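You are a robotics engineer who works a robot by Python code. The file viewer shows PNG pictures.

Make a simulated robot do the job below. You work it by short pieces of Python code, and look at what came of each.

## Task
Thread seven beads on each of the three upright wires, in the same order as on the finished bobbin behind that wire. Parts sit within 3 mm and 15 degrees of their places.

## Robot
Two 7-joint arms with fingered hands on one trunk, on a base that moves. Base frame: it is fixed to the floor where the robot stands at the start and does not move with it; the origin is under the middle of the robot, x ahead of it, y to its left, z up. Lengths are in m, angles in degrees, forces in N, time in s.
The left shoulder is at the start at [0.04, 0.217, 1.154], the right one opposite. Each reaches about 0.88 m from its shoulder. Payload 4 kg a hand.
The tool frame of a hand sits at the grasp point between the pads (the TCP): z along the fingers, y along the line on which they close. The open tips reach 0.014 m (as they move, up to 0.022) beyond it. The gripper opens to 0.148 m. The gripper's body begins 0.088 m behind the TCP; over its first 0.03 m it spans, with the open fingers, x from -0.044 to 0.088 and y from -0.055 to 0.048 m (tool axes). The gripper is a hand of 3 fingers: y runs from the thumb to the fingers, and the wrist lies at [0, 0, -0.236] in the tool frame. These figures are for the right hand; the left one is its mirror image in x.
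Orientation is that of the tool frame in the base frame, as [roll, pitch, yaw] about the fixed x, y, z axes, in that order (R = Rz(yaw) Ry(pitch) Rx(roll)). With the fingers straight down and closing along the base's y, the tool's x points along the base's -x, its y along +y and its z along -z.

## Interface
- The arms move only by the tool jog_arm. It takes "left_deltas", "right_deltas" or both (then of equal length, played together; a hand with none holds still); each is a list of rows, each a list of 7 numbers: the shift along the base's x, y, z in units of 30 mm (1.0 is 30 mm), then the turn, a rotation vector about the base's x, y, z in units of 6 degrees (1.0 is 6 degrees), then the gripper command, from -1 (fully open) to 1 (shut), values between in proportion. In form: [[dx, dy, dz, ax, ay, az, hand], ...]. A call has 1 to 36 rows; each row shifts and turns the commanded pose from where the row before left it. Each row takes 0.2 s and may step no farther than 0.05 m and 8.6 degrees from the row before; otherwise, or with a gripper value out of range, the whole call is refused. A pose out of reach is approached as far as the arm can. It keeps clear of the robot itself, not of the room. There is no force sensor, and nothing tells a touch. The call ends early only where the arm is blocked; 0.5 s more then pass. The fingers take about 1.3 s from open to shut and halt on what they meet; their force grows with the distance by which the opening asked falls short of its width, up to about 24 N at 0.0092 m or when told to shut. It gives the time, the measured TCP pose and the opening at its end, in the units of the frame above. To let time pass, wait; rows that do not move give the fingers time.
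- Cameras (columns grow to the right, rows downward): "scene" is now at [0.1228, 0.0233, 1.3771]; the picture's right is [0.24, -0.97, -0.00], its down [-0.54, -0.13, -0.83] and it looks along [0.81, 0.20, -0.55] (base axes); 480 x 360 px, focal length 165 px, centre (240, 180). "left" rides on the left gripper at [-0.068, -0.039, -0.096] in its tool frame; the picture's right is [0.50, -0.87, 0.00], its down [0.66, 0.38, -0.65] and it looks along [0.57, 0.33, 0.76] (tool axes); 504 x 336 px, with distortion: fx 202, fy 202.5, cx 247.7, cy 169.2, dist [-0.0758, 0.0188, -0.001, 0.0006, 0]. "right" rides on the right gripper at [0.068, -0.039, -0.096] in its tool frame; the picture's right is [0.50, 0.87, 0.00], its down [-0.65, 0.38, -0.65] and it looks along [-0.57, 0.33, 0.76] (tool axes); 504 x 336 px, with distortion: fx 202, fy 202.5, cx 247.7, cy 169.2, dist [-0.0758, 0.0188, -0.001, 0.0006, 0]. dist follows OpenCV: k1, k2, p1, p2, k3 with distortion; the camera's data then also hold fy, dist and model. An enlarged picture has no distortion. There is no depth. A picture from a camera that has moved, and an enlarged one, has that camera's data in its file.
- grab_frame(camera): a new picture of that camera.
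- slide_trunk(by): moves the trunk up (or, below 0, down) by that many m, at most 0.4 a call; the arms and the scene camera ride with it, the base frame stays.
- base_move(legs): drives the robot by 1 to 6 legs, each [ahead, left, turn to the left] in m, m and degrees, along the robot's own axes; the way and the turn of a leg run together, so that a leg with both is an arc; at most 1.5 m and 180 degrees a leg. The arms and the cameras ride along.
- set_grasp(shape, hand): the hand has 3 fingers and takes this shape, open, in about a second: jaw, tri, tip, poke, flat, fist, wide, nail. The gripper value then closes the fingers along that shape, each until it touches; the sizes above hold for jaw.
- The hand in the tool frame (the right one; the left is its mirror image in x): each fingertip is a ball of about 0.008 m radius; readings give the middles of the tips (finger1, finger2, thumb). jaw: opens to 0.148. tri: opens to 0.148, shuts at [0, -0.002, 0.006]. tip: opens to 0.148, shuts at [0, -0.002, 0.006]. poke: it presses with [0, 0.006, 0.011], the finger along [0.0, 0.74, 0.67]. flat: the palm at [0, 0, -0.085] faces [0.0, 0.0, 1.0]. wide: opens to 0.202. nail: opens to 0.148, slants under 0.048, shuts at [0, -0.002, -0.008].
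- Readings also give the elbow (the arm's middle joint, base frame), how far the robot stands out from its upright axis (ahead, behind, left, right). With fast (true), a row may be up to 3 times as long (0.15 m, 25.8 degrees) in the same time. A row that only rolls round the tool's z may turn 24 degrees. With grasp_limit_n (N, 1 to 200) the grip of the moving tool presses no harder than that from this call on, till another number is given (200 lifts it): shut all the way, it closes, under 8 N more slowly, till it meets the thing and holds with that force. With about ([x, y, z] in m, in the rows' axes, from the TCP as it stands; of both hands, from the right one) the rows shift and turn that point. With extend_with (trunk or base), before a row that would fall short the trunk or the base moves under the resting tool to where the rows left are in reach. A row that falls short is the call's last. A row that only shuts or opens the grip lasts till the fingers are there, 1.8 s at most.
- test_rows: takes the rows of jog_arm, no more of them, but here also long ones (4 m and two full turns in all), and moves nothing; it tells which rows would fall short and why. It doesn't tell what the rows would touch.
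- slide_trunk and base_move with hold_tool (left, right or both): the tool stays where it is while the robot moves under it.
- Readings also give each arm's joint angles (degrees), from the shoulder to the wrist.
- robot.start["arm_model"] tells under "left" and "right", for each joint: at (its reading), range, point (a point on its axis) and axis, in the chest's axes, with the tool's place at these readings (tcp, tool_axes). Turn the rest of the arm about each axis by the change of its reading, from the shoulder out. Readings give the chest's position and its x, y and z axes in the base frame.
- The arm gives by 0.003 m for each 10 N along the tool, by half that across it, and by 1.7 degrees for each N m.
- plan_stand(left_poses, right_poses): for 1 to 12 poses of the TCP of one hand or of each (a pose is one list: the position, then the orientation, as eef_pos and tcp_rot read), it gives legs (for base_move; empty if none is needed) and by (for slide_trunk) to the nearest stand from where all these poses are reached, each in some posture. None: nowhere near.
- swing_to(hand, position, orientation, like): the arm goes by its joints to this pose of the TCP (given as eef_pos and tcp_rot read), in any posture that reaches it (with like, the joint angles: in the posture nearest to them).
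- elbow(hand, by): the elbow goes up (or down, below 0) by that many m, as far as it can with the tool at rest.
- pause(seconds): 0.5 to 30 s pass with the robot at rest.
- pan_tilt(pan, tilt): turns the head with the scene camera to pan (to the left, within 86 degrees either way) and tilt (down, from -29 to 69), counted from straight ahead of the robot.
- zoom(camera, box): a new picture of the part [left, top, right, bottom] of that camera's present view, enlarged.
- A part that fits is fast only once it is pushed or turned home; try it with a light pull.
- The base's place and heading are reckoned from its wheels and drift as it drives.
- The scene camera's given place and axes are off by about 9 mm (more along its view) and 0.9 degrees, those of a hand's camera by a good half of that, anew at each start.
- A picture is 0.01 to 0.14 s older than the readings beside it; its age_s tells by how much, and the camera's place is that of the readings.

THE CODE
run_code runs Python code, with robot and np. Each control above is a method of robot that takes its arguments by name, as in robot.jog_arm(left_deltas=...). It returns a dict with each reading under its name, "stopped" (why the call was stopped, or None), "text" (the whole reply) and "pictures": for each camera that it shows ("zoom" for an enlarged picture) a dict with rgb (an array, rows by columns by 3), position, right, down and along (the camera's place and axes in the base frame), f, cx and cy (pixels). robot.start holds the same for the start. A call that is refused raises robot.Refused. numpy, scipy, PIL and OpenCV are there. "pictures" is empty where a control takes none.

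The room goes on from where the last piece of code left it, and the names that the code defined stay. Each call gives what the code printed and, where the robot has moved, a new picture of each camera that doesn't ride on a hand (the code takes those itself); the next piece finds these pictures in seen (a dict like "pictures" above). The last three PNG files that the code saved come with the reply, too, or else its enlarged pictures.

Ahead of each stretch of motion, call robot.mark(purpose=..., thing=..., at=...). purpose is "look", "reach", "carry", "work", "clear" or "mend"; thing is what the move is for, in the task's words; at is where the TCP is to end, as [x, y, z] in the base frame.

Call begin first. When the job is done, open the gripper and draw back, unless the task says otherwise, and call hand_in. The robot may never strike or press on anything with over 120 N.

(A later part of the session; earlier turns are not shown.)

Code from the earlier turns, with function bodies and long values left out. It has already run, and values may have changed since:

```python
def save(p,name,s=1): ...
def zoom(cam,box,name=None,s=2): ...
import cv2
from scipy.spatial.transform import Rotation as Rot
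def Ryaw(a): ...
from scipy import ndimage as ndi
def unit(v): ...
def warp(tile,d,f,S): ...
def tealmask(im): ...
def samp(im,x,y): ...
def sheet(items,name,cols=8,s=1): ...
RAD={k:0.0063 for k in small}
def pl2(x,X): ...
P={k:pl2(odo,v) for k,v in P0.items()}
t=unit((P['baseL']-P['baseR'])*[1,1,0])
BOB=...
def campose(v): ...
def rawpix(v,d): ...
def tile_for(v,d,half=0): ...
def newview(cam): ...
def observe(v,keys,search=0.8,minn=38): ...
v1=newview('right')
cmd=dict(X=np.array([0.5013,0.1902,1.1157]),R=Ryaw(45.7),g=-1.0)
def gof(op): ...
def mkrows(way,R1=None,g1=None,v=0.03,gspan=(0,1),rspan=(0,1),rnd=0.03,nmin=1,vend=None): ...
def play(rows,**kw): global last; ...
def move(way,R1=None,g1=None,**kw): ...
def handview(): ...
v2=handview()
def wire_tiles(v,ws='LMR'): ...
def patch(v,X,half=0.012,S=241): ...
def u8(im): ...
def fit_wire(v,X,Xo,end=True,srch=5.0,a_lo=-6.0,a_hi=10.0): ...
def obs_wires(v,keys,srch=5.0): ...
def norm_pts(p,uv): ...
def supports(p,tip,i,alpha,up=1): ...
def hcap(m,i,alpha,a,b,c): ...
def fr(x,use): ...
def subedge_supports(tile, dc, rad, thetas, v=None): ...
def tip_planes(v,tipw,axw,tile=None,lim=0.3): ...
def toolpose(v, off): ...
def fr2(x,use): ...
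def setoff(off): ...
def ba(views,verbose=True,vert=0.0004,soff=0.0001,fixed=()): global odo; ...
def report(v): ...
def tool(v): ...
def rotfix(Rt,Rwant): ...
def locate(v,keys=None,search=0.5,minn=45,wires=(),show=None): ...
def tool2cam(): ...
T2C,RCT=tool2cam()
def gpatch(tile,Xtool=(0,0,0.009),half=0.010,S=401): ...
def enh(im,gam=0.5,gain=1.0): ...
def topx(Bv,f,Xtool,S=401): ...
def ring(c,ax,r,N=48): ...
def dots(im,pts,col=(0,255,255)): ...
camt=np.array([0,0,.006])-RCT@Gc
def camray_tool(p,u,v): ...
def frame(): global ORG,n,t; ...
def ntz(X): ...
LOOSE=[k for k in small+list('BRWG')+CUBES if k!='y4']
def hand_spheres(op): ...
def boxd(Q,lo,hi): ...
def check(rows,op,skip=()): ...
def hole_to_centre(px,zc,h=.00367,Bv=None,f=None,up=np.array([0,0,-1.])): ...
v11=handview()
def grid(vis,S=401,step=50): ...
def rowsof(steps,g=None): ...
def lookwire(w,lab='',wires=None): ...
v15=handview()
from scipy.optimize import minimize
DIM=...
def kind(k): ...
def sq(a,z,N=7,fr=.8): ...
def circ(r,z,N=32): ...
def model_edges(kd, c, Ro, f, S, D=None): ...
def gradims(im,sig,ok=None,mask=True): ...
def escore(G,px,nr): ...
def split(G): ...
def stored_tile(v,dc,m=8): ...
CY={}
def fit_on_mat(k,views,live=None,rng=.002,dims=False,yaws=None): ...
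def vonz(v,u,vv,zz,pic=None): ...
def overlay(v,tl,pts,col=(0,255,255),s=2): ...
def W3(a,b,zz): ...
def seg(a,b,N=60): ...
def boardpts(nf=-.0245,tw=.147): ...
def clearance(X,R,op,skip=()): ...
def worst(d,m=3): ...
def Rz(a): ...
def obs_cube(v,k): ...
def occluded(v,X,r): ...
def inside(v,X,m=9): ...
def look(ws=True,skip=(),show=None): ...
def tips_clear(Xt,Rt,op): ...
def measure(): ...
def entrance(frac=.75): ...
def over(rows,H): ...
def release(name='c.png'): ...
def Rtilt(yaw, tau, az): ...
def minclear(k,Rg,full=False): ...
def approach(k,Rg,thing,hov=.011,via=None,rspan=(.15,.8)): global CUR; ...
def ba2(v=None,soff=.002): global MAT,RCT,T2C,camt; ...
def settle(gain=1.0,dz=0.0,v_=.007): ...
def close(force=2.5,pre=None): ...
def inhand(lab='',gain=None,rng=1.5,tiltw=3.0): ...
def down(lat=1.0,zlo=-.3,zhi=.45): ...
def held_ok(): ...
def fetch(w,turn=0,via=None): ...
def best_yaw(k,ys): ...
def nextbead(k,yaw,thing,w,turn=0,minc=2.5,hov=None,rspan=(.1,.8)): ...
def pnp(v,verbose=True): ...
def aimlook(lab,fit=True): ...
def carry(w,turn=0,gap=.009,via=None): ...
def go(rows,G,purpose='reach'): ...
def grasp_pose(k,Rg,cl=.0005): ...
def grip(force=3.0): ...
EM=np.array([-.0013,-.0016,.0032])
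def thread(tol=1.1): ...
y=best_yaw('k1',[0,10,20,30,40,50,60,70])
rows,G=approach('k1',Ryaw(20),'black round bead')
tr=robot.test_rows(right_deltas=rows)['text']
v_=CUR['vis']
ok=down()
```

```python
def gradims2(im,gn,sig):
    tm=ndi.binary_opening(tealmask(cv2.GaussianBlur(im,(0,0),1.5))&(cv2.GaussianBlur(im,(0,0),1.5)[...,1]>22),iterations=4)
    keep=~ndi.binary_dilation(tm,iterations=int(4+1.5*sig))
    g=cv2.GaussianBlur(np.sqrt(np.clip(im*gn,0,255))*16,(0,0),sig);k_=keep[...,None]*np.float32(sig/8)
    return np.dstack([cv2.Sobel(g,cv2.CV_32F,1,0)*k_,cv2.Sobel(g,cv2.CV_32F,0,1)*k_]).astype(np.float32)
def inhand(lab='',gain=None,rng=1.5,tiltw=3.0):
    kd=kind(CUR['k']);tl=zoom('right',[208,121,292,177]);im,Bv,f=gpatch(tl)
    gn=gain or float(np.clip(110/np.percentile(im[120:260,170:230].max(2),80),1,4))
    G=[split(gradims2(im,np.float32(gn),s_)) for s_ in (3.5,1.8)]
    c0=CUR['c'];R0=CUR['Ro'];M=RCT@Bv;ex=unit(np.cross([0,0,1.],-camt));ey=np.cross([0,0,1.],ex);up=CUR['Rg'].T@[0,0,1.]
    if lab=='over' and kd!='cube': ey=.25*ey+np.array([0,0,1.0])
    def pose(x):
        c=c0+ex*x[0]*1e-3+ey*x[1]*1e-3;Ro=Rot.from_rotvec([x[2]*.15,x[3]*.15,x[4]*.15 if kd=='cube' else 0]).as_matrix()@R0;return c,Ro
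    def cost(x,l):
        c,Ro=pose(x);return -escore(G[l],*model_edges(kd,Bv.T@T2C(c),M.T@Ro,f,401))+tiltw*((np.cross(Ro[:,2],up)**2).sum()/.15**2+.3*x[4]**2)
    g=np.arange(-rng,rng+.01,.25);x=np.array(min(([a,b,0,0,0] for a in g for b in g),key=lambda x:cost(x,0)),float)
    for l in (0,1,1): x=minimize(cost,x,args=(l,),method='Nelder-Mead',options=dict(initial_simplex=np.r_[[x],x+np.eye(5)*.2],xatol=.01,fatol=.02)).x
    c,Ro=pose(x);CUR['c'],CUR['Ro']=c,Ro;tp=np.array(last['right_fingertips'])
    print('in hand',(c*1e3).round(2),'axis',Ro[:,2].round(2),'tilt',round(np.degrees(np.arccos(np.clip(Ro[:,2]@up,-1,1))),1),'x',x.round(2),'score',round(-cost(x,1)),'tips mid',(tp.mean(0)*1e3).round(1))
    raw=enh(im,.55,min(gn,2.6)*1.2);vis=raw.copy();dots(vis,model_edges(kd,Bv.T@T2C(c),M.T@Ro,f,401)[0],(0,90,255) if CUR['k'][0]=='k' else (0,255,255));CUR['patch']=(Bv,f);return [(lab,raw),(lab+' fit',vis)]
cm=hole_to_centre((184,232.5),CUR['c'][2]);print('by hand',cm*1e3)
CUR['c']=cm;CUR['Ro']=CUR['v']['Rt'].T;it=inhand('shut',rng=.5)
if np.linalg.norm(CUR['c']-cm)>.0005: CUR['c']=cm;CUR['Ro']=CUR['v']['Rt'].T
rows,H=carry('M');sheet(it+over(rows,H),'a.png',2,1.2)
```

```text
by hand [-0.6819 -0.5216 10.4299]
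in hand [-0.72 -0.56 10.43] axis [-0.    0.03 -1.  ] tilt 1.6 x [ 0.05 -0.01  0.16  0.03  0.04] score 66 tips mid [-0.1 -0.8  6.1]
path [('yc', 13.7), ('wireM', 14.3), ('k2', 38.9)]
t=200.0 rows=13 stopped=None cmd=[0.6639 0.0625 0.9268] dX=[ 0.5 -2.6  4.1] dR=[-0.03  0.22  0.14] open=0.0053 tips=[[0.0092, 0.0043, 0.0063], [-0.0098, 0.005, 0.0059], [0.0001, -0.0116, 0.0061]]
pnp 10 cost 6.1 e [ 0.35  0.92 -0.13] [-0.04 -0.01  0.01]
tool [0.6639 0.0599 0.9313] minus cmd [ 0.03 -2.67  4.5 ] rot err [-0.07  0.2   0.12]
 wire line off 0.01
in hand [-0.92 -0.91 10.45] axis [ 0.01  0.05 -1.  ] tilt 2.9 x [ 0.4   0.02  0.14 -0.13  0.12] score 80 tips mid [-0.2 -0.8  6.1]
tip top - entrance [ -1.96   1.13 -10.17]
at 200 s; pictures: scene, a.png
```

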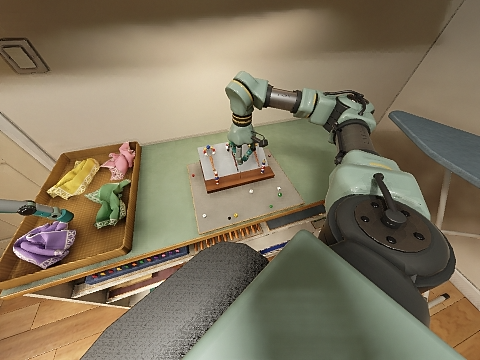

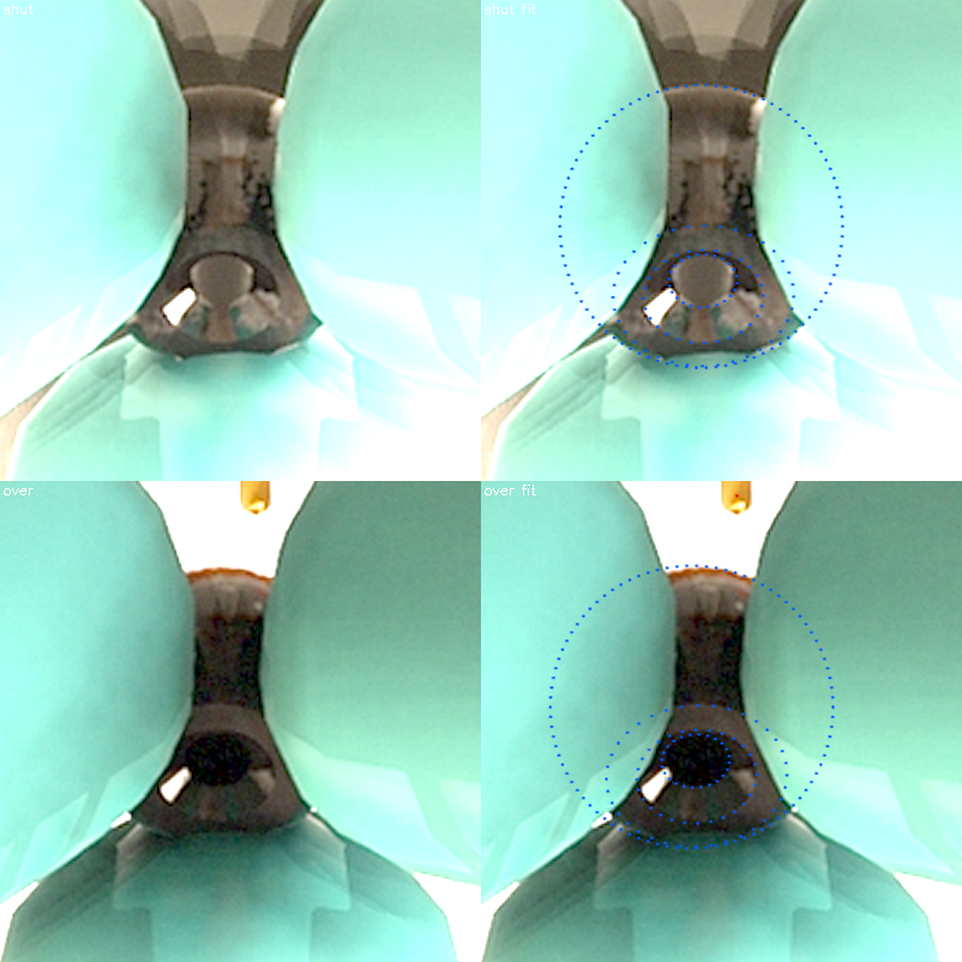

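```python
sheet(thread(),'a.png',2,1.0)
```

```text
t=200.9 rows=3 stopped=None cmd=[0.6628 0.063  0.919 ] dX=[-1.9 -1.   3.1] dR=[-0.09  0.09  0.04] open=0.0053 tips=[[0.0092, 0.0043, 0.0063], [-0.0098, 0.005, 0.0059], [0.0001, -0.0116, 0.0061]]
pnp 9 cost 5.8 e [-0.14  1.   -0.16] [ 0.06  0.04 -0.11]
tool [0.6612 0.0609 0.9224] minus cmd [-1.56 -2.05  3.39] rot err [-0.05  0.11  0.07]
 wire line off 0.05
in hand [-0.74 -0.86 10.45] axis [ 0.    0.05 -1.  ] tilt 2.8 x [-0.13  0.13  0.    0.08  0.07] score 80 tips mid [-0.2 -0.8  6.1]
tip top - entrance [ 0.91  0.12 -1.23]
t=202.2 rows=4 stopped=None cmd=[0.6633 0.063  0.9065] dX=[-1.1 -1.3  3.6] dR=[-0.09  0.09  0.14] open=0.0053 tips=[[0.0092, 0.0043, 0.0063], [-0.0098, 0.005, 0.0059], [0.0001, -0.0116, 0.0061]]
pnp 10 cost 5.3 e [-0.84 -0.25  0.22] [-0.1  -0.02 -0.05]
tool [0.6622 0.061  0.9103] minus cmd [-1.09 -2.06  3.79] rot err [-0.06  0.14  0.09]
 wire line off 0.03
in hand [-0.79 -0.84 10.45] axis [-0.01  0.05 -1.  ] tilt 2.8 x [ 0.01 -0.05 -0.02  0.12  0.22] score 80 tips mid [-0.2 -0.8  6.1]
tip top - entrance [-0.07  0.03 10.83]
at 202 s; pictures: scene, a.png
```

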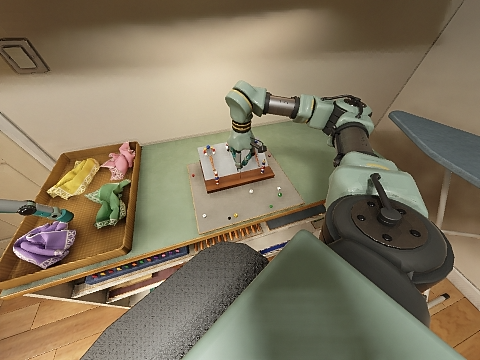

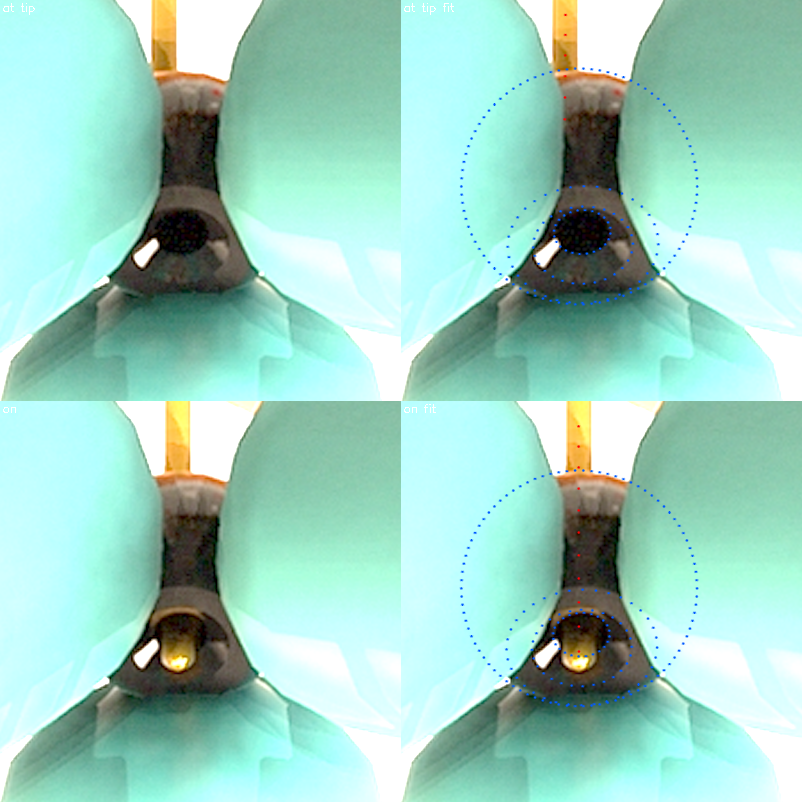

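```python
BIAS=np.array([-.0015,-.0019,.0035])
release()
print(worst(minclear('wc1',Ryaw(22),True)),CY['wc1']);nextbead('wc1',22,'white cube bead','M')
```

```text
t=203.3 rows=1 stopped=None cmd=[0.6633 0.063  0.9065] dX=[-1.2 -1.2  3.6] dR=[0.   0.13 0.14] open=0.0208 tips=[[0.0153, 0.0097, 0.0056], [-0.0156, 0.009, 0.0061], [-0.0004, -0.0187, 0.006]]
[('k2', 52.0), ('yc', 66.1), ('block', 72.9)] 51.99213696219133
path [('wireM', 8.6), ('wireL', 35.1), ('card', 56.8)] end [('k2', 52.0), ('yc', 66.1), ('block', 72.9)] rows 14 max turn 0.3
t=207.1 rows=14 stopped=None cmd=[0.4842 0.1828 0.8223] dX=[-1.7  0.7  3.9] dR=[-0.04 -0.11 -0.2 ] open=0.0202 tips=[[0.0153, 0.0097, 0.0056], [-0.0156, 0.009, 0.0061], [0.0002, -0.0176, 0.006]]
pnp 3 cost 5.4 e [-0.01 -0.88 -1.11] [-0.07  0.01 -0.07]
tool [0.4816 0.1817 0.8266] minus cmd [-2.6  -1.13  4.35] rot err [-0.12 -0.12 -0.24]
wc1 shift [-0.01  0.01] yaw 51.8 [] score 155 1
to go [  1.1   -0.76 -11.85] tips over mat [12.32 12.36 12.38]
t=208.2 rows=3 stopped=None cmd=[0.4851 0.1822 0.8107] dX=[-1.  -1.8  3.2] dR=[-0.08 -0.22 -0.04] open=0.0203 tips=[[0.0153, 0.0097, 0.0056], [-0.0156, 0.009, 0.0061], [0.0002, -0.0176, 0.006]]
pnp 3 cost 4.1 e [ 0.39 -0.76 -0.77] [-0.07  0.02 -0.12]
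tool [0.4829 0.1799 0.8151] minus cmd [-2.23 -2.25  4.37] rot err [-0.15 -0.24 -0.1 ]
wc1 shift [0.02 0.04] yaw 52.2 [] score 161 1
to go [-0.19  1.04 -0.32] tips over mat [0.78 0.83 0.84]
[('k2', 51.5), ('yc', 65.6)]
t=208.8 rows=1 stopped=None cmd=[0.485  0.183  0.8104] dX=[-0.9 -2.5  3.4] dR=[-0.08 -0.22 -0.14] open=0.0205 tips=[[0.0153, 0.0097, 0.0056], [-0.0156, 0.009, 0.0061], [0.0002, -0.0176, 0.006]]
pnp 3 cost 4.1 e [ 0.32 -0.77 -0.75] [-0.06  0.02 -0.12]
tool [0.4829 0.18   0.8151] minus cmd [-2.11 -3.03  4.66] rot err [-0.19 -0.25 -0.12]
wc1 shift [-0.    0.03] yaw 52.3 [] score 161 1
to go [-0.15  0.97 -0.29] tips over mat [0.75 0.8  0.83]
[('k2', 51.6), ('yc', 65.7)]
t=209.7 rows=1 stopped=None cmd=[0.485  0.183  0.8104] dX=[-1.3 -2.2  3.7] dR=[-0.12 -0.12 -0.04] open=0.0079 tips=[[0.0126, 0.0072, 0.006], [-0.0114, 0.0064, 0.0056], [-0.0002, -0.0115, 0.0064]]
pnp 1 cost 0.9 e [-0.06 -0.61  0.12] [-0.04  0.   -0.02]
tool [0.482  0.1806 0.8162] minus cmd [-3.01 -2.48  5.78] rot err [-0.21 -0.21  0.02]
before [-1.04 -0.08 10.66]
in hand [-1.05  1.56 10.66] axis [-0.04 -0.01 -1.  ] tilt 2.6 x [-1.41 -0.85 -0.04  0.3   0.39] score 107 tips mid [0.3 0.7 6. ]
path [('wireM', 14.5), ('wireL', 31.3), ('k2', 54.1)]
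t=214.2 rows=17 stopped=None cmd=[0.6644 0.0605 0.9274] dX=[-1.3 -2.8  4.9] dR=[-0.12 -0.12 -0.14] open=0.0091 tips=[[0.0126, 0.0072, 0.006], [-0.0094, 0.0063, 0.0059], [-0.0002, -0.0115, 0.0064]]
pnp 8 cost 3.4 e [-0.42  0.1  -0.45] [-0.03  0.04 -0.04]
tool [0.6631 0.0562 0.932 ] minus cmd [-1.38 -4.27  4.59] rot err [-0.07 -0.09 -0.12]
 wire line off -0.01
in hand [-0.89  1.51 10.66] axis [-0.04  0.04 -1.  ] tilt 3.2 x [-0.04  0.17  0.3  -0.01 -0.1 ] score 100 tips mid [1.  0.7 6.1]
tip top - entrance [ -0.04   2.63 -10.09]
at 214 s; pictures: scene, c.png, a.png
```

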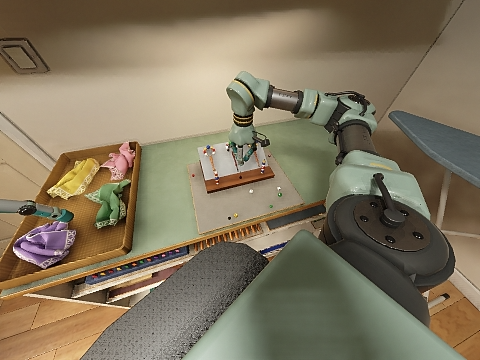

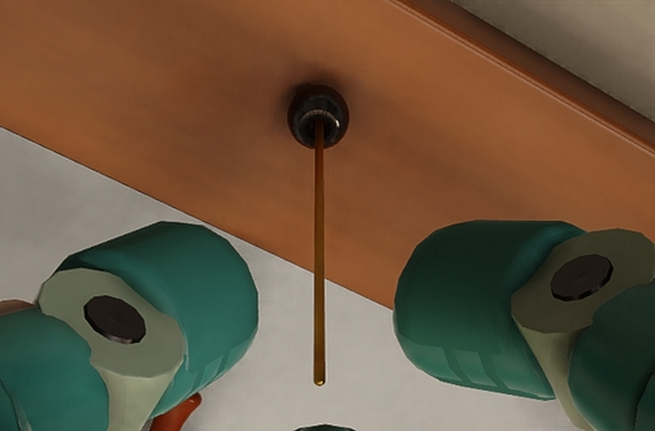

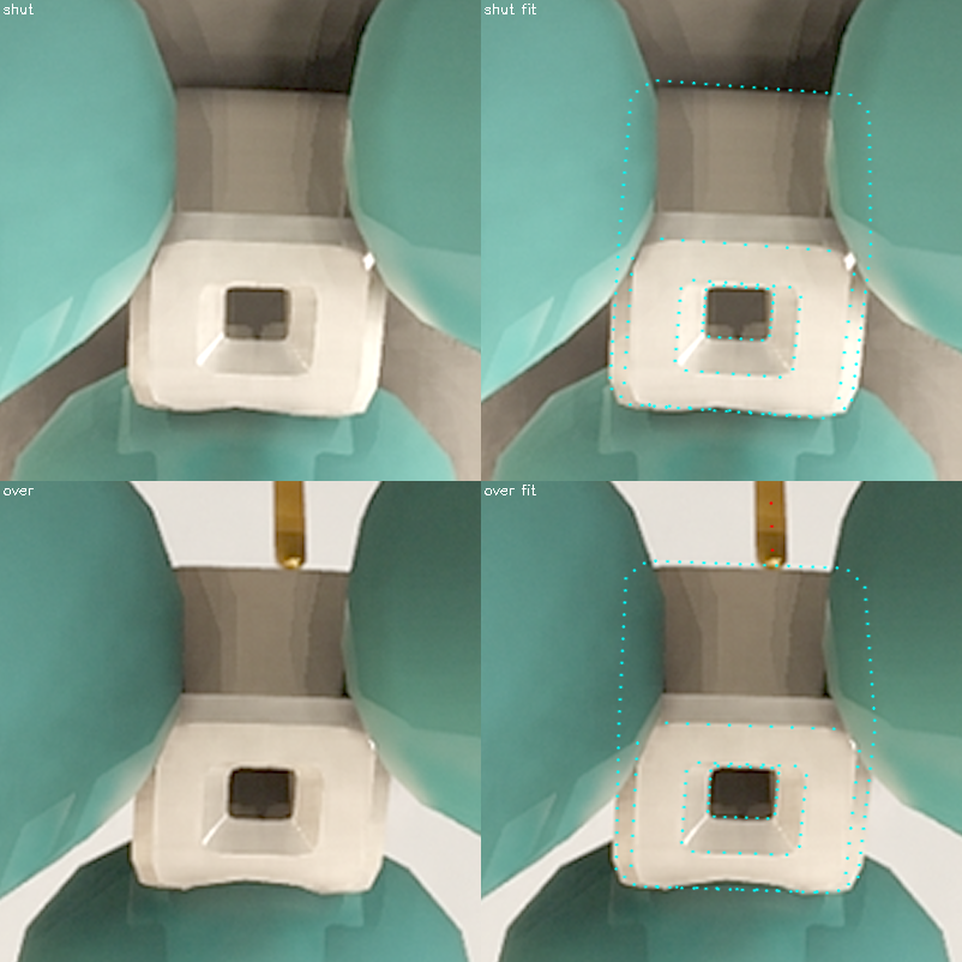

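```python
def setz(zz):
    u=unit(CUR['c']-camt);CUR['c']=CUR['c']+u*(zz-CUR['c'][2])/u[2];v=CUR['v'];CUR['d']=P['tip'+CUR['w']]+[0,0,.00075]-(v['Xt']+v['Rt']@entrance());print(CUR['c']*1e3,CUR['d']*1e3)
setz(.01015);sheet(thread(),'a.png',2,1.0)
```

```text
[-0.556   1.3086 10.15  ] [  0.193    2.9374 -10.6013]
t=215.2 rows=3 stopped=None cmd=[0.6646 0.0617 0.9192] dX=[-2.2 -2.5  4.4] dR=[-0.12 -0.12 -0.04] open=0.0091 tips=[[0.0126, 0.0072, 0.006], [-0.0094, 0.0063, 0.0059], [-0.0002, -0.0115, 0.0064]]
pnp 8 cost 10.0 e [-1.43  0.41 -0.1 ] [-0.01  0.1   0.07]
tool [0.6622 0.059  0.9243] minus cmd [-2.36 -2.69  5.12] rot err [-0.11 -0.1  -0.09]
 wire line off 0.05
in hand [-0.61  1.29 10.15] axis [-0.04  0.04 -1.  ] tilt 3.0 x [ 0.05 -0.03  0.01 -0.06  0.1 ] score 95 tips mid [1.  0.7 6.1]
tip top - entrance [ 0.91  0.18 -2.92]
t=216.4 rows=4 stopped=None cmd=[0.6651 0.0618 0.9039] dX=[-2.5 -2.9  2.4] dR=[-0.03 -0.09 -0.04] open=0.0091 tips=[[0.0126, 0.0072, 0.006], [-0.0094, 0.0063, 0.0059], [-0.0002, -0.0115, 0.0064]]
pnp 7 cost 3.9 e [-0.5   0.46 -0.7 ] [ 0.05  0.03 -0.  ]
tool [0.6631 0.059  0.9073] minus cmd [-2.04 -2.73  3.37] rot err [-0.08 -0.1  -0.12]
 wire line off 0.0
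in hand [-0.7   1.39 10.15] axis [-0.04  0.04 -1.  ] tilt 3.1 x [-0.04 -0.13 -0.02  0.03 -0.06] score 97 tips mid [1.  0.7 6.1]
tip top - entrance [ 0.05 -0.04 14.05]
at 216 s; pictures: scene, a.png
```

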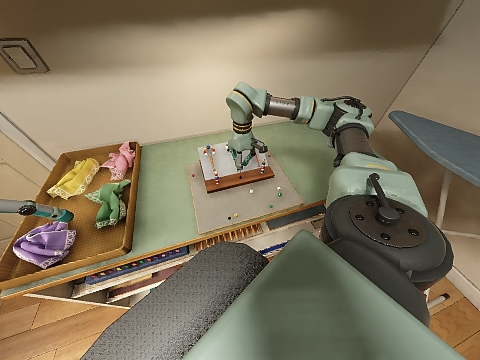

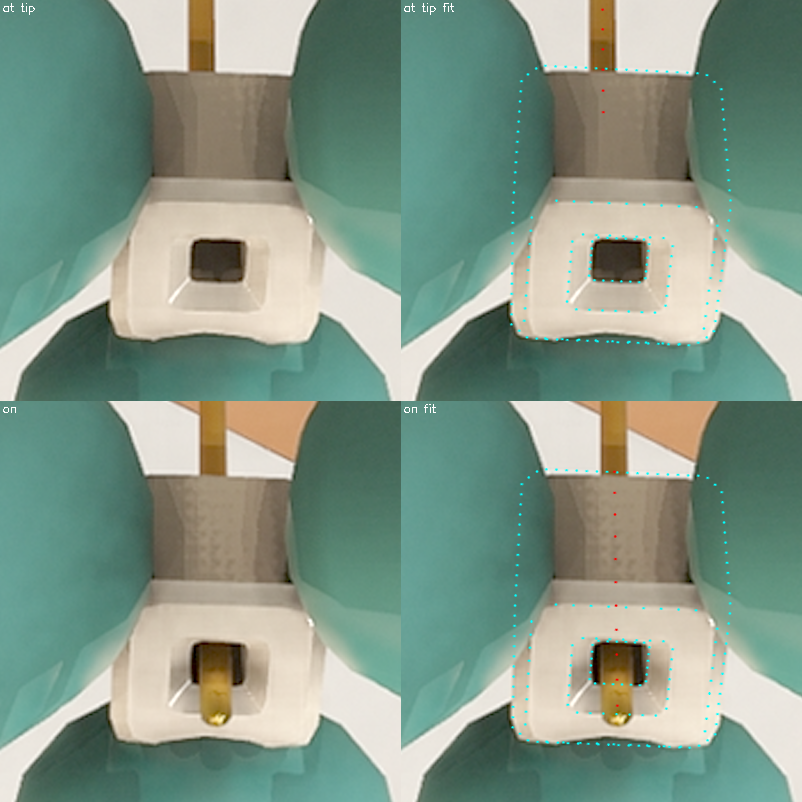

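```python
release()
y=best_yaw('r2',[14,17,20,23]);print(worst(minclear('r2',Ryaw(y),True)))
rows,G=approach('r2',Ryaw(y),'red round bead');tr=robot.test_rows(right_deltas=rows)['text'];print(tr[:60])
cl=min(check(rows,.019,['r2']).values());print(cl)
```

```text
t=217.6 rows=1 stopped=None cmd=[0.6651 0.0618 0.9039] dX=[-2.5 -3.   2.3] dR=[-0.12 -0.12 -0.04] open=0.0202 tips=[[0.0171, 0.0084, 0.0064], [-0.0162, 0.0101, 0.0067], [-0.0003, -0.0197, 0.0056]]
r2 {14: 4.0, 17: 6.1, 20: 6.7, 23: 4.4}
[('card', 6.7), ('block', 14.4), ('wireR', 70.3)]
path [('card', 6.8), ('wireM', 8.2), ('block', 17.1)] end [('card', 6.7), ('block', 14.4), ('wireR', 70.3)] rows 14 max turn 0.4
every row is in reach
right fingertips at the last pose, as 
0.006793760968508564
at 218 s; pictures: scene, c.png
```

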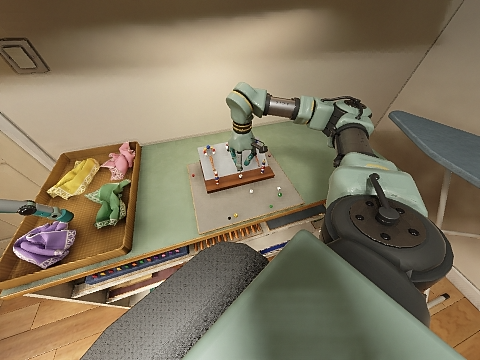

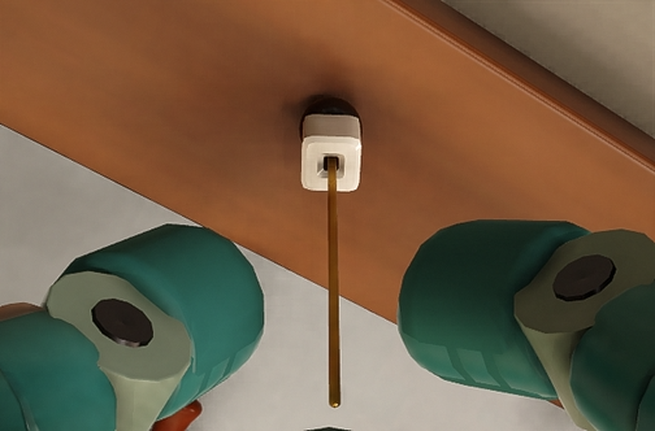

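```python
S=cmd['X'];H=G+[0,0,.011]-BIAS
rows,G=approach('r2',Ryaw(19),'red round bead',via=[np.r_[S[:2],.938],np.r_[(H-t*.004)[:2],.938],H+[0,0,.03]-t*.001,H])
v=go(rows,G);print(list(v['ob']),list(v['wires']),worst(clearance(v['Xt'],v['Rt'],.019,['r2'])));save(v['pic'],'b.png',1.6);sheet(CUR['vis'],'a.png',1,1.5)
```

```text
path [('card', 7.7), ('wireM', 8.2), ('block', 16.8)] end [('card', 7.5), ('block', 14.0), ('wireR', 70.7)] rows 16 max turn 0.5
t=221.3 rows=16 stopped=None cmd=[ 0.8368 -0.071   0.8223] dX=[-1.6 -2.2  3.1] dR=[ 0.05 -0.08  0.3 ] open=0.0186 tips=[[0.0161, 0.0085, 0.0062], [-0.0161, 0.0084, 0.0067], [-0.0006, -0.0187, 0.0058]]
pnp 3 cost 1.7 e [-0.49  0.02  0.19] [0.02 0.02 0.03]
tool [ 0.8355 -0.0727  0.8252] minus cmd [-1.37 -1.71  2.94] rot err [ 0.03 -0.05  0.27]
r2 shift [0.07 0.11] yaw 0 [] score 163 1
to go [ -0.06  -0.08 -10.44] tips over mat [10.94 10.97 10.92]
['r2', 'Mk1', 'Mk2'] [] [('card', 7.3), ('block', 16.7), ('wireR', 71.4)]
at 221 s; pictures: scene, b.png, a.png
```

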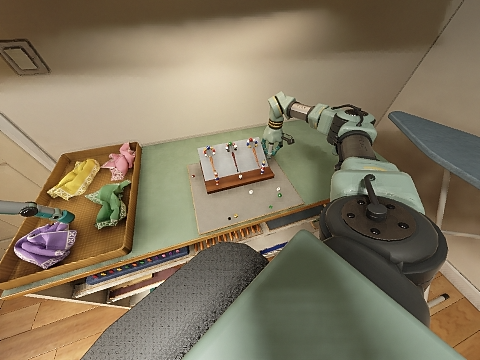

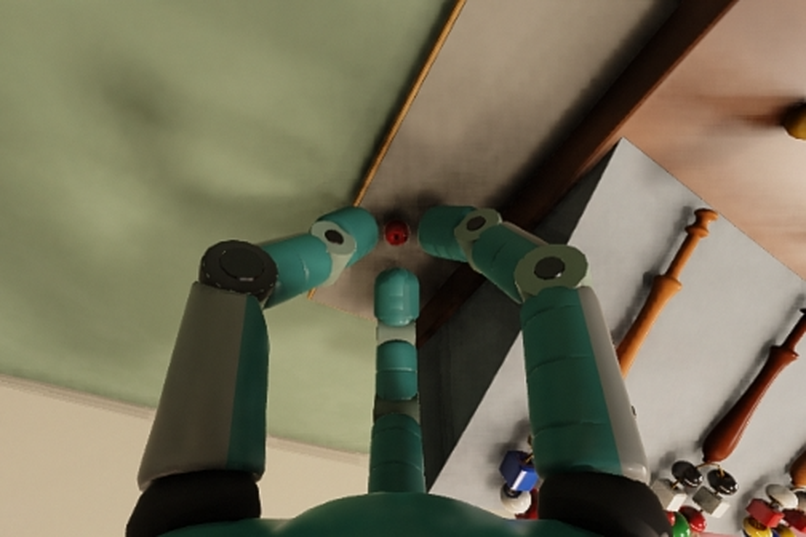

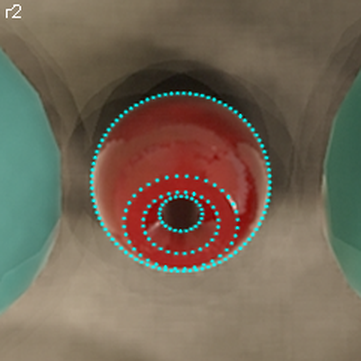

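```python
def fetch2(w,turn=0,side=np.zeros(3)):
    if not down(): print('not settled');sheet(CUR['vis'],'a.png',1,1.5);return
    it=grip()
    if held_ok():
        S=cmd['X'];H=P['tip'+w]+[0,0,.00975]-Rz(turn)@CUR['Rg']@entrance()-BIAS
        rows,H=carry(w,turn,via=[S+[0,0,.03],np.r_[(S+side)[:2],H[2]+.013],H+[0,0,.013],H])
        if min(check(rows,.012).values())>.003: it+=over(rows,H)
        else: print('PATH TIGHT')
    else: print('GRIP DOUBTFUL')
    sheet(it,'a.png',2,1.2)
fetch2('M')
```

```text
t=222.3 rows=3 stopped=None cmd=[ 0.8368 -0.0711  0.8121] dX=[-0.2 -1.4  3.1] dR=[ 0.18  0.11 -0.13] open=0.0186 tips=[[0.0161, 0.0085, 0.0062], [-0.0161, 0.0084, 0.0067], [-0.0006, -0.0187, 0.0058]]
pnp 3 cost 10.5 e [-1.74  0.29  0.48] [0.08 0.06 0.14]
tool [ 0.8356 -0.0724  0.8152] minus cmd [-1.18 -1.32  3.03] rot err [0.2  0.06 0.03]
r2 shift [0.11 0.17] yaw 0 [] score 164 1
to go [-0.09 -0.23 -0.39] tips over mat [0.93 0.91 0.83]
[('card', 7.2), ('block', 13.8)]
t=223.7 rows=2 stopped=None cmd=[ 0.8367 -0.0712  0.8117] dX=[-0.1 -1.2  3.3] dR=[ 0.18  0.11 -0.03] open=0.0063 tips=[[0.0107, 0.0053, 0.0054], [-0.0098, 0.0048, 0.0057], [-0.0006, -0.0097, 0.0058]]
pnp 1 cost 9.0 e [-1.5   0.13  0.68] [0.08 0.03 0.17]
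tool [ 0.8359 -0.0725  0.8152] minus cmd [-0.87 -1.33  3.46] rot err [0.2  0.01 0.1 ]
before [ 0.17 -0.22 10.21]
in hand [-0.39  0.76 10.21] axis [-0.03  0.02 -1.  ] tilt 2.2 x [-0.56 -0.98  0.12  0.21  0.01] score 73 tips mid [0.1 0.1 5.6]
path [('card', 8.4), ('wireM', 14.2), ('block', 16.1)]
t=228.0 rows=19 stopped=None cmd=[0.6646 0.0615 0.9264] dX=[-2.3 -1.   2.5] dR=[ 0.21  0.02 -0.03] open=0.0063 tips=[[0.0107, 0.0053, 0.0054], [-0.0098, 0.0048, 0.0057], [0.0002, -0.0097, 0.0044]]
pnp 7 cost 3.4 e [-0.3   0.39  0.36] [-0.06  0.   -0.05]
tool [0.6616 0.0595 0.93  ] minus cmd [-3.06 -2.05  3.6 ] rot err [ 0.08 -0.03 -0.09]
 wire line off 0.08
in hand [-0.31  0.87 10.22] axis [-0.03  0.01 -1.  ] tilt 1.6 x [-0.13  0.01 -0.08 -0.04  0.02] score 91 tips mid [0.4 0.1 5.2]
tip top - entrance [ 1.61  0.04 -9.07]
at 228 s; pictures: scene, a.png
```

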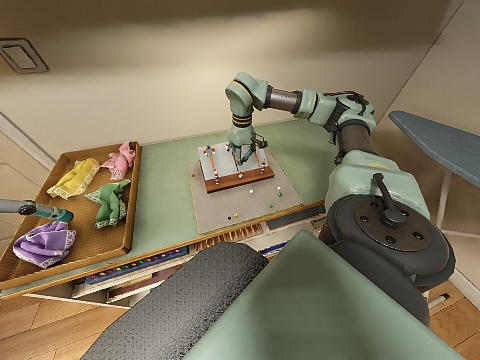

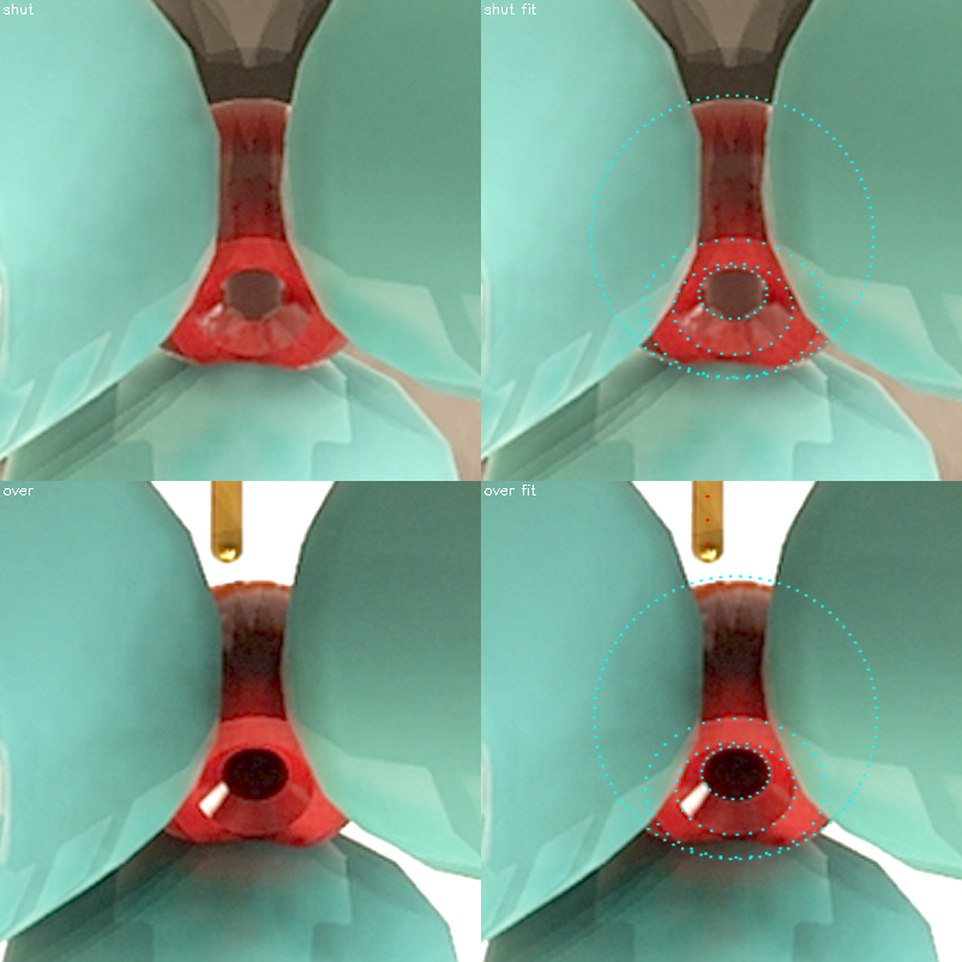

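```python
EM=np.array([-.0016,-.002,.0035])
sheet(thread(),'a.png',2,1.0)
```

```text
t=228.9 rows=3 stopped=None cmd=[0.6653 0.0615 0.9191] dX=[-1.8 -2.3  2.8] dR=[ 0.18  0.11 -0.13] open=0.0064 tips=[[0.0086, 0.0044, 0.0044], [-0.0098, 0.0048, 0.0057], [0.0003, -0.0095, 0.0061]]
pnp 7 cost 3.1 e [-0.25  0.47  0.57] [-0.02  0.04 -0.04]
tool [0.6632 0.0584 0.9233] minus cmd [-2.15 -3.07  4.25] rot err [ 0.04  0.02 -0.14]
 wire line off 0.06
in hand [-0.57  0.93 10.22] axis [-0.07 -0.02 -1.  ] tilt 4.0 x [ 0.09 -0.25 -0.21  0.26 -0.1 ] score 84 tips mid [-0.3 -0.1  5.4]
tip top - entrance [-0.03  0.88 -2.4 ]
t=230.0 rows=4 stopped=None cmd=[0.6653 0.062  0.9054] dX=[-1.7 -0.5  5. ] dR=[ 0.18  0.11 -0.13] open=0.0065 tips=[[0.009, 0.0067, 0.0043], [-0.0107, 0.0054, 0.0054], [0.0003, -0.0095, 0.0061]]
pnp 6 cost 9.2 e [-0.98  1.17  0.93] [-0.02  0.04 -0.07]
tool [0.6639 0.0595 0.9105] minus cmd [-1.44 -2.53  5.05] rot err [ 0.07  0.06 -0.12]
 wire line off -0.02
in hand [-0.12  1.08 10.22] axis [-0.08 -0.01 -1.  ] tilt 4.7 x [-0.36  0.31  0.05  0.11  0.06] score 81 tips mid [-0.5  0.9  5.3]
tip top - entrance [-0.14 -0.18 10.42]
at 230 s; pictures: scene, a.png
```

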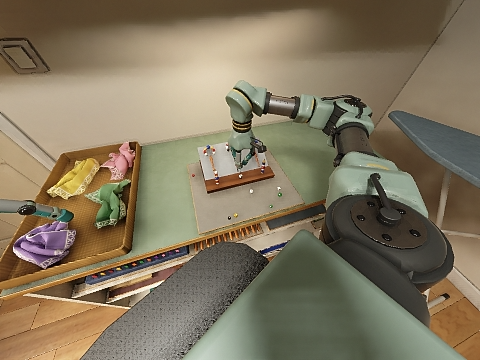

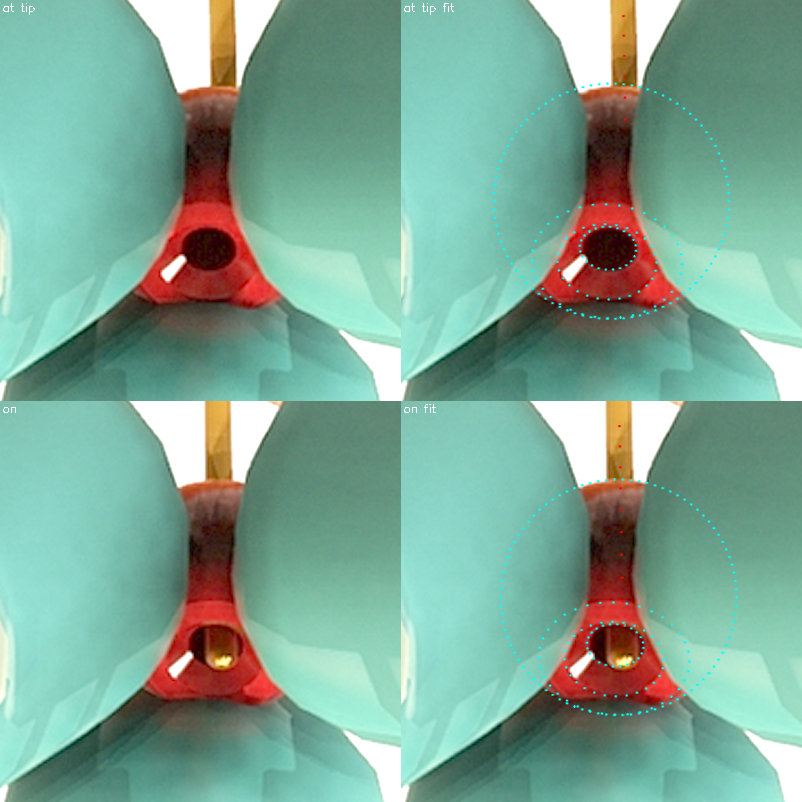

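```python
release()
y=best_yaw('G',[-10,0,10,20,30,40,50,60,70,80,90,100,110]);print(worst(minclear('G',Ryaw(y),True)))
```

```text
t=231.2 rows=1 stopped=None cmd=[0.6653 0.062  0.9054] dX=[-0.7 -1.3  3.9] dR=[ 0.21  0.02 -0.03] open=0.0221 tips=[[0.0159, 0.0089, 0.0062], [-0.016, 0.0087, 0.0061], [0.0004, -0.0191, 0.0061]]
G {-10: -3.6, 0: -0.4, 10: 3.2, 20: 6.9, 30: 10.7, 40: 8.7, 50: 5.0, 60: 1.3, 70: -2.1, 80: -4.8, 90: -6.2, 100: -5.8, 110: -3.8}
[('wc2', 10.7), ('g', 34.8), ('block', 55.5)]
at 231 s; pictures: scene, c.png
```

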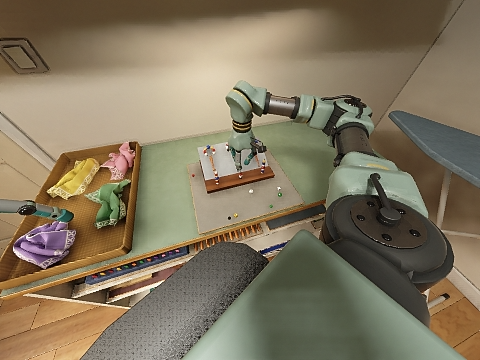

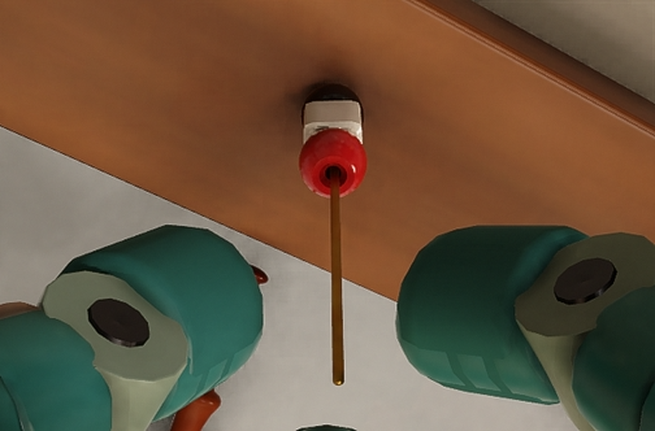

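```python
nextbead('G',30,'big green bead','M')
```

```text
path [('wireM', 10.8), ('wc2', 16.3), ('g', 39.0)] end [('wc2', 10.7), ('g', 34.8), ('block', 55.5)] rows 12 max turn 2.0
t=234.1 rows=12 stopped=None cmd=[ 0.5994 -0.1007  0.8253] dX=[-2.  -1.6  3.2] dR=[-0.04  0.12  0.1 ] open=0.0239 tips=[[0.0169, 0.0102, 0.0066], [-0.0174, 0.0103, 0.006], [0.0009, -0.0211, 0.0059]]
pnp 4 cost 2.5 e [ 0.01  0.81 -0.35] [-0.03 -0.04 -0.02]
tool [ 0.5977 -0.1033  0.829 ] minus cmd [-1.74 -2.63  3.78] rot err [-0.12  0.04  0.09]
G shift [-0.15  0.12] yaw 0 [] score 152 1
to go [  0.08   0.85 -14.28] tips over mat [14.8  14.76 14.78]
t=235.3 rows=3 stopped=None cmd=[ 0.5995 -0.0999  0.8113] dX=[-1.8 -2.9  4.2] dR=[-0.09  0.17  0.09] open=0.0239 tips=[[0.0169, 0.0102, 0.0066], [-0.0174, 0.0103, 0.006], [0.0009, -0.0211, 0.0059]]
pnp 4 cost 3.7 e [ 0.   -0.02  0.35] [ 0.01 -0.07  0.  ]
tool [ 0.5974 -0.1026  0.8151] minus cmd [-2.04 -2.62  3.86] rot err [-0.12  0.19  0.05]
G shift [-0.15 -0.01] yaw 0 [] score 150 1
to go [ 0.16  0.11 -0.38] tips over mat [0.93 0.85 0.85]
[('wc2', 11.1), ('g', 34.6)]
t=236.5 rows=2 stopped=None cmd=[ 0.5996 -0.0999  0.8109] dX=[-1.8 -2.6  4.4] dR=[-0.09  0.17  0.09] open=0.0129 tips=[[0.0129, 0.0072, 0.0062], [-0.0131, 0.0068, 0.0037], [-0.0007, -0.0136, 0.0063]]
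pnp 3 cost 2.1 e [ 0.28 -0.21  0.48] [ 0.01 -0.08  0.04]
tool [ 0.5978 -0.1025  0.8151] minus cmd [-1.78 -2.62  4.19] rot err [-0.11  0.17  0.11]
before [-0.09 -0.08  7.53]
in hand [-0.78  0.05  7.53] axis [ 0.02 -0.02 -1.  ] tilt 1.7 x [ 0.25 -0.66 -0.14 -0.13  0.07] score 111 tips mid [-0.3  0.1  5.4]
path [('wc2', 10.4), ('wireM', 14.0), ('g', 38.1)]
t=240.1 rows=15 stopped=None cmd=[0.664  0.0617 0.9263] dX=[-1.  -1.7  1.9] dR=[-0.17  0.12  0.09] open=0.0135 tips=[[0.0134, 0.0077, 0.005], [-0.0139, 0.0067, 0.0051], [-0.0001, -0.0126, 0.0061]]
pnp 9 cost 9.9 e [-0.29 -0.9   1.38] [-0.03 -0.04 -0.08]
tool [0.663  0.0594 0.9297] minus cmd [-0.94 -2.25  3.42] rot err [-0.14  0.08  0.08]
 wire line off 0.15
in hand [-0.61  0.3   7.6 ] axis [-0.01 -0.01 -1.  ] tilt 0.9 x [-0.31  0.07  0.04  0.19  0.12] score 105 tips mid [-0.2  0.6  5.4]
tip top - entrance [-0.25  0.36 -8.82]
at 240 s; pictures: scene, a.png
```

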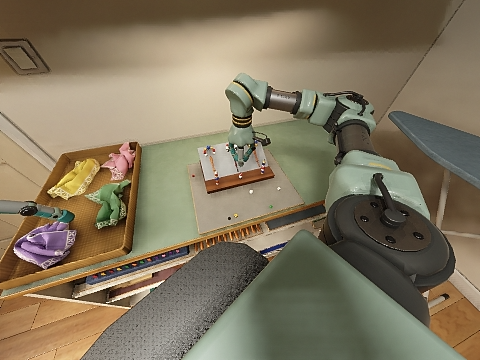

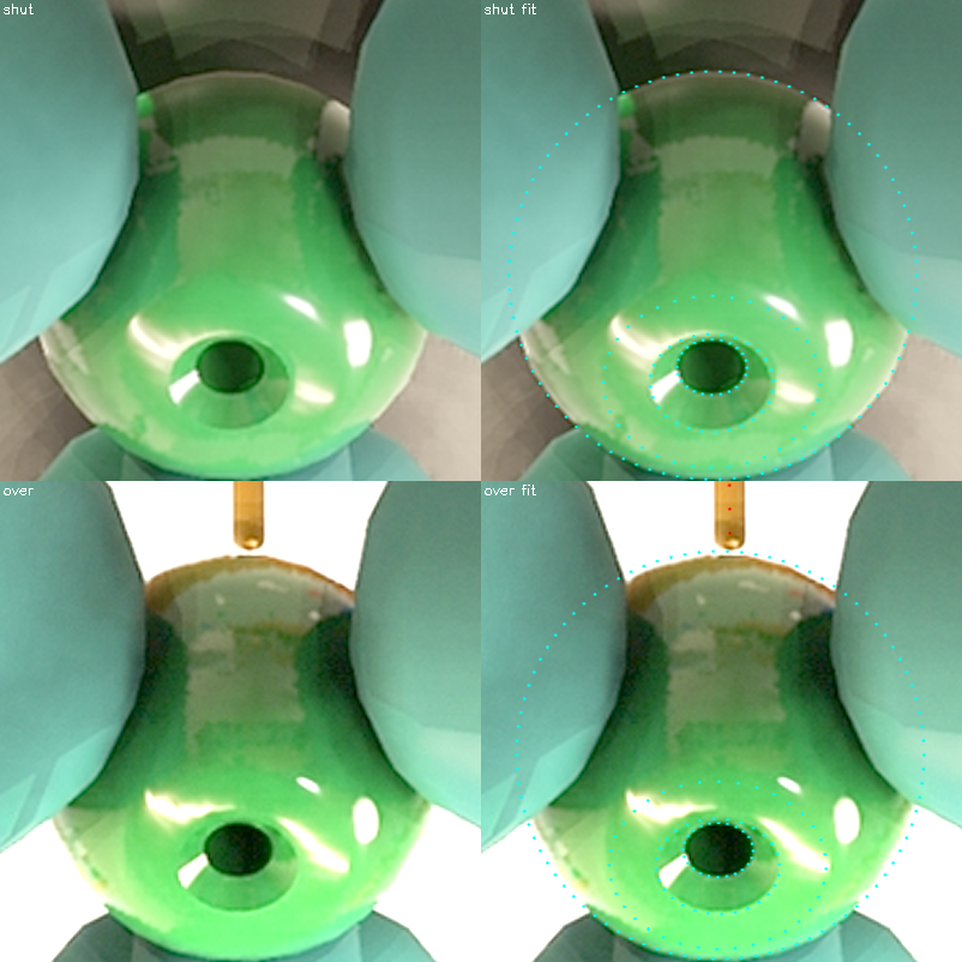

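```python
sheet(thread(),'a.png',2,1.0)
```

```text
t=241.1 rows=3 stopped=None cmd=[0.6642 0.0619 0.9191] dX=[-0.8 -2.8  1.7] dR=[-0.09  0.17  0.09] open=0.0134 tips=[[0.0116, 0.0077, 0.0057], [-0.0126, 0.0076, 0.0055], [-0.0001, -0.0126, 0.0061]]
pnp 6 cost 7.5 e [-1.41 -0.21  0.5 ] [-0.03 -0.02  0.02]
tool [0.6633 0.0595 0.9218] minus cmd [-0.88 -2.35  2.66] rot err [-0.11  0.08  0.12]
 wire line off 0.02
in hand [-0.84  0.39  7.6 ] axis [-0.01  0.04 -1.  ] tilt 2.4 x [ 0.04 -0.24  0.37  0.02  0.02] score 103 tips mid [-0.4  0.9  5.8]
tip top - entrance [-0.76  0.33 -0.91]
t=242.5 rows=5 stopped=None cmd=[0.6637 0.062  0.9018] dX=[-1.7 -2.4  5.3] dR=[-0.17  0.12  0.09] open=0.0126 tips=[[0.0116, 0.0077, 0.0057], [-0.0126, 0.0076, 0.0055], [-0.0001, -0.0126, 0.0061]]
pnp 9 cost 7.1 e [-0.66  0.13 -0.47] [ 0.04 -0.02  0.01]
tool [0.6622 0.0595 0.9064] minus cmd [-1.55 -2.54  4.57] rot err [-0.12  0.09  0.09]
 wire line off 0.03
in hand [-0.79  0.23  7.6 ] axis [-0.02  0.06 -1.  ] tilt 3.4 x [0.11 0.13 0.11 0.05 0.03] score 107 tips mid [-0.4  0.9  5.8]
tip top - entrance [ 0.33  0.59 14.49]
at 242 s; pictures: scene, a.png
```

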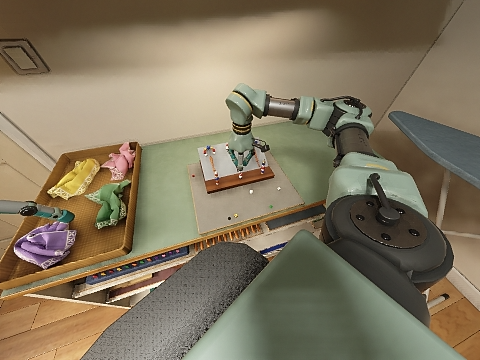

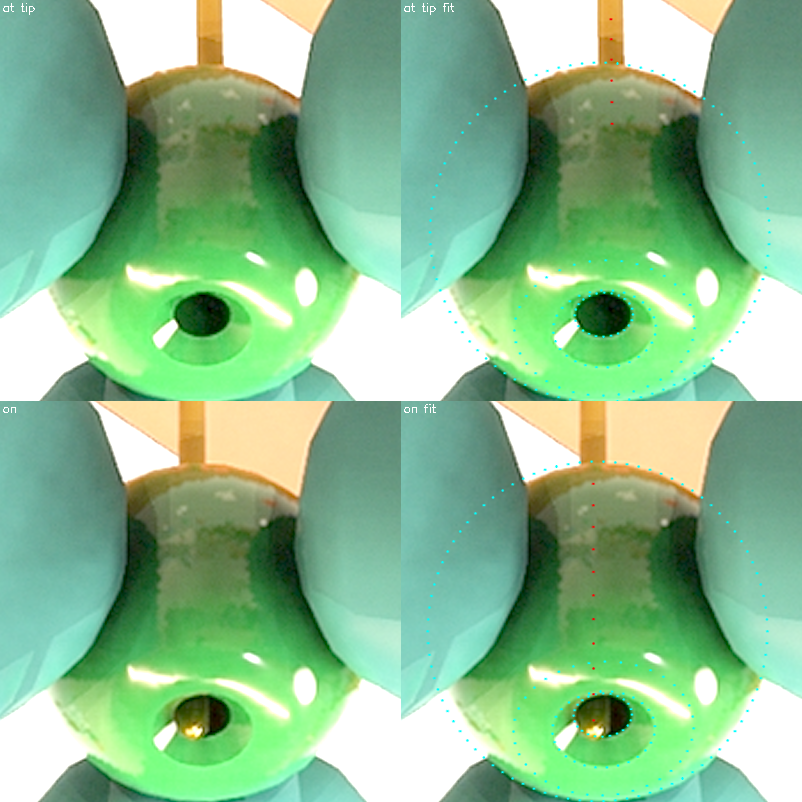

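```python
release()
vM=look();vs4=newview('scene');observe(vs4,[k for k in RAD if k in LOOSE or k in BOB],.6,45);pnp(vs4)
CB=W3(.0335,.145,.8202);it=[]
for lab,v in (('hand',vM),('scene',vs4)):
    q=patch(v,CB)
    if q: it.append((lab,enh(q[0],.8)))
for lab,v in (('v1',v1),('v2',v2),('v15',v15),('v11',v11)):
    p,R=campose(v);dc=R.T@(CB-p);tl=stored_tile(v,dc,3)
    if tl is not None: it.append((lab,enh(warp(tl,dc,120/(.012/np.linalg.norm(dc)),241)[0],.8)))
sheet(it,'a.png',4)
y=best_yaw('r1',[82,85,88,91,94]);print(worst(minclear('r1',Ryaw(y),True)))
```

```text
t=243.7 rows=1 stopped=None cmd=[0.6637 0.062  0.9018] dX=[-1.7 -2.4  5.1] dR=[-0.09  0.17  0.09] open=0.0257 tips=[[0.0177, 0.0107, 0.0065], [-0.0181, 0.0112, 0.006], [0.0002, -0.0204, 0.0054]]
pnp 9 cost 10.3 e [-0.74  0.04 -0.63] [ 0.05 -0.03  0.01]
tool [0.6621 0.0594 0.906 ] minus cmd [-1.62 -2.61  4.24] rot err [-0.11  0.08  0.09]
pnp 6 cost 0.8 e [0.13 0.03 0.11] [0.   0.01 0.  ]
r1 {82: 8.5, 85: 10.9, 88: 11.6, 91: 9.7, 94: 7.9}
[('card', 11.6), ('block', 15.5), ('wireL', 59.3)]
at 244 s; pictures: scene, c.png, a.png
```

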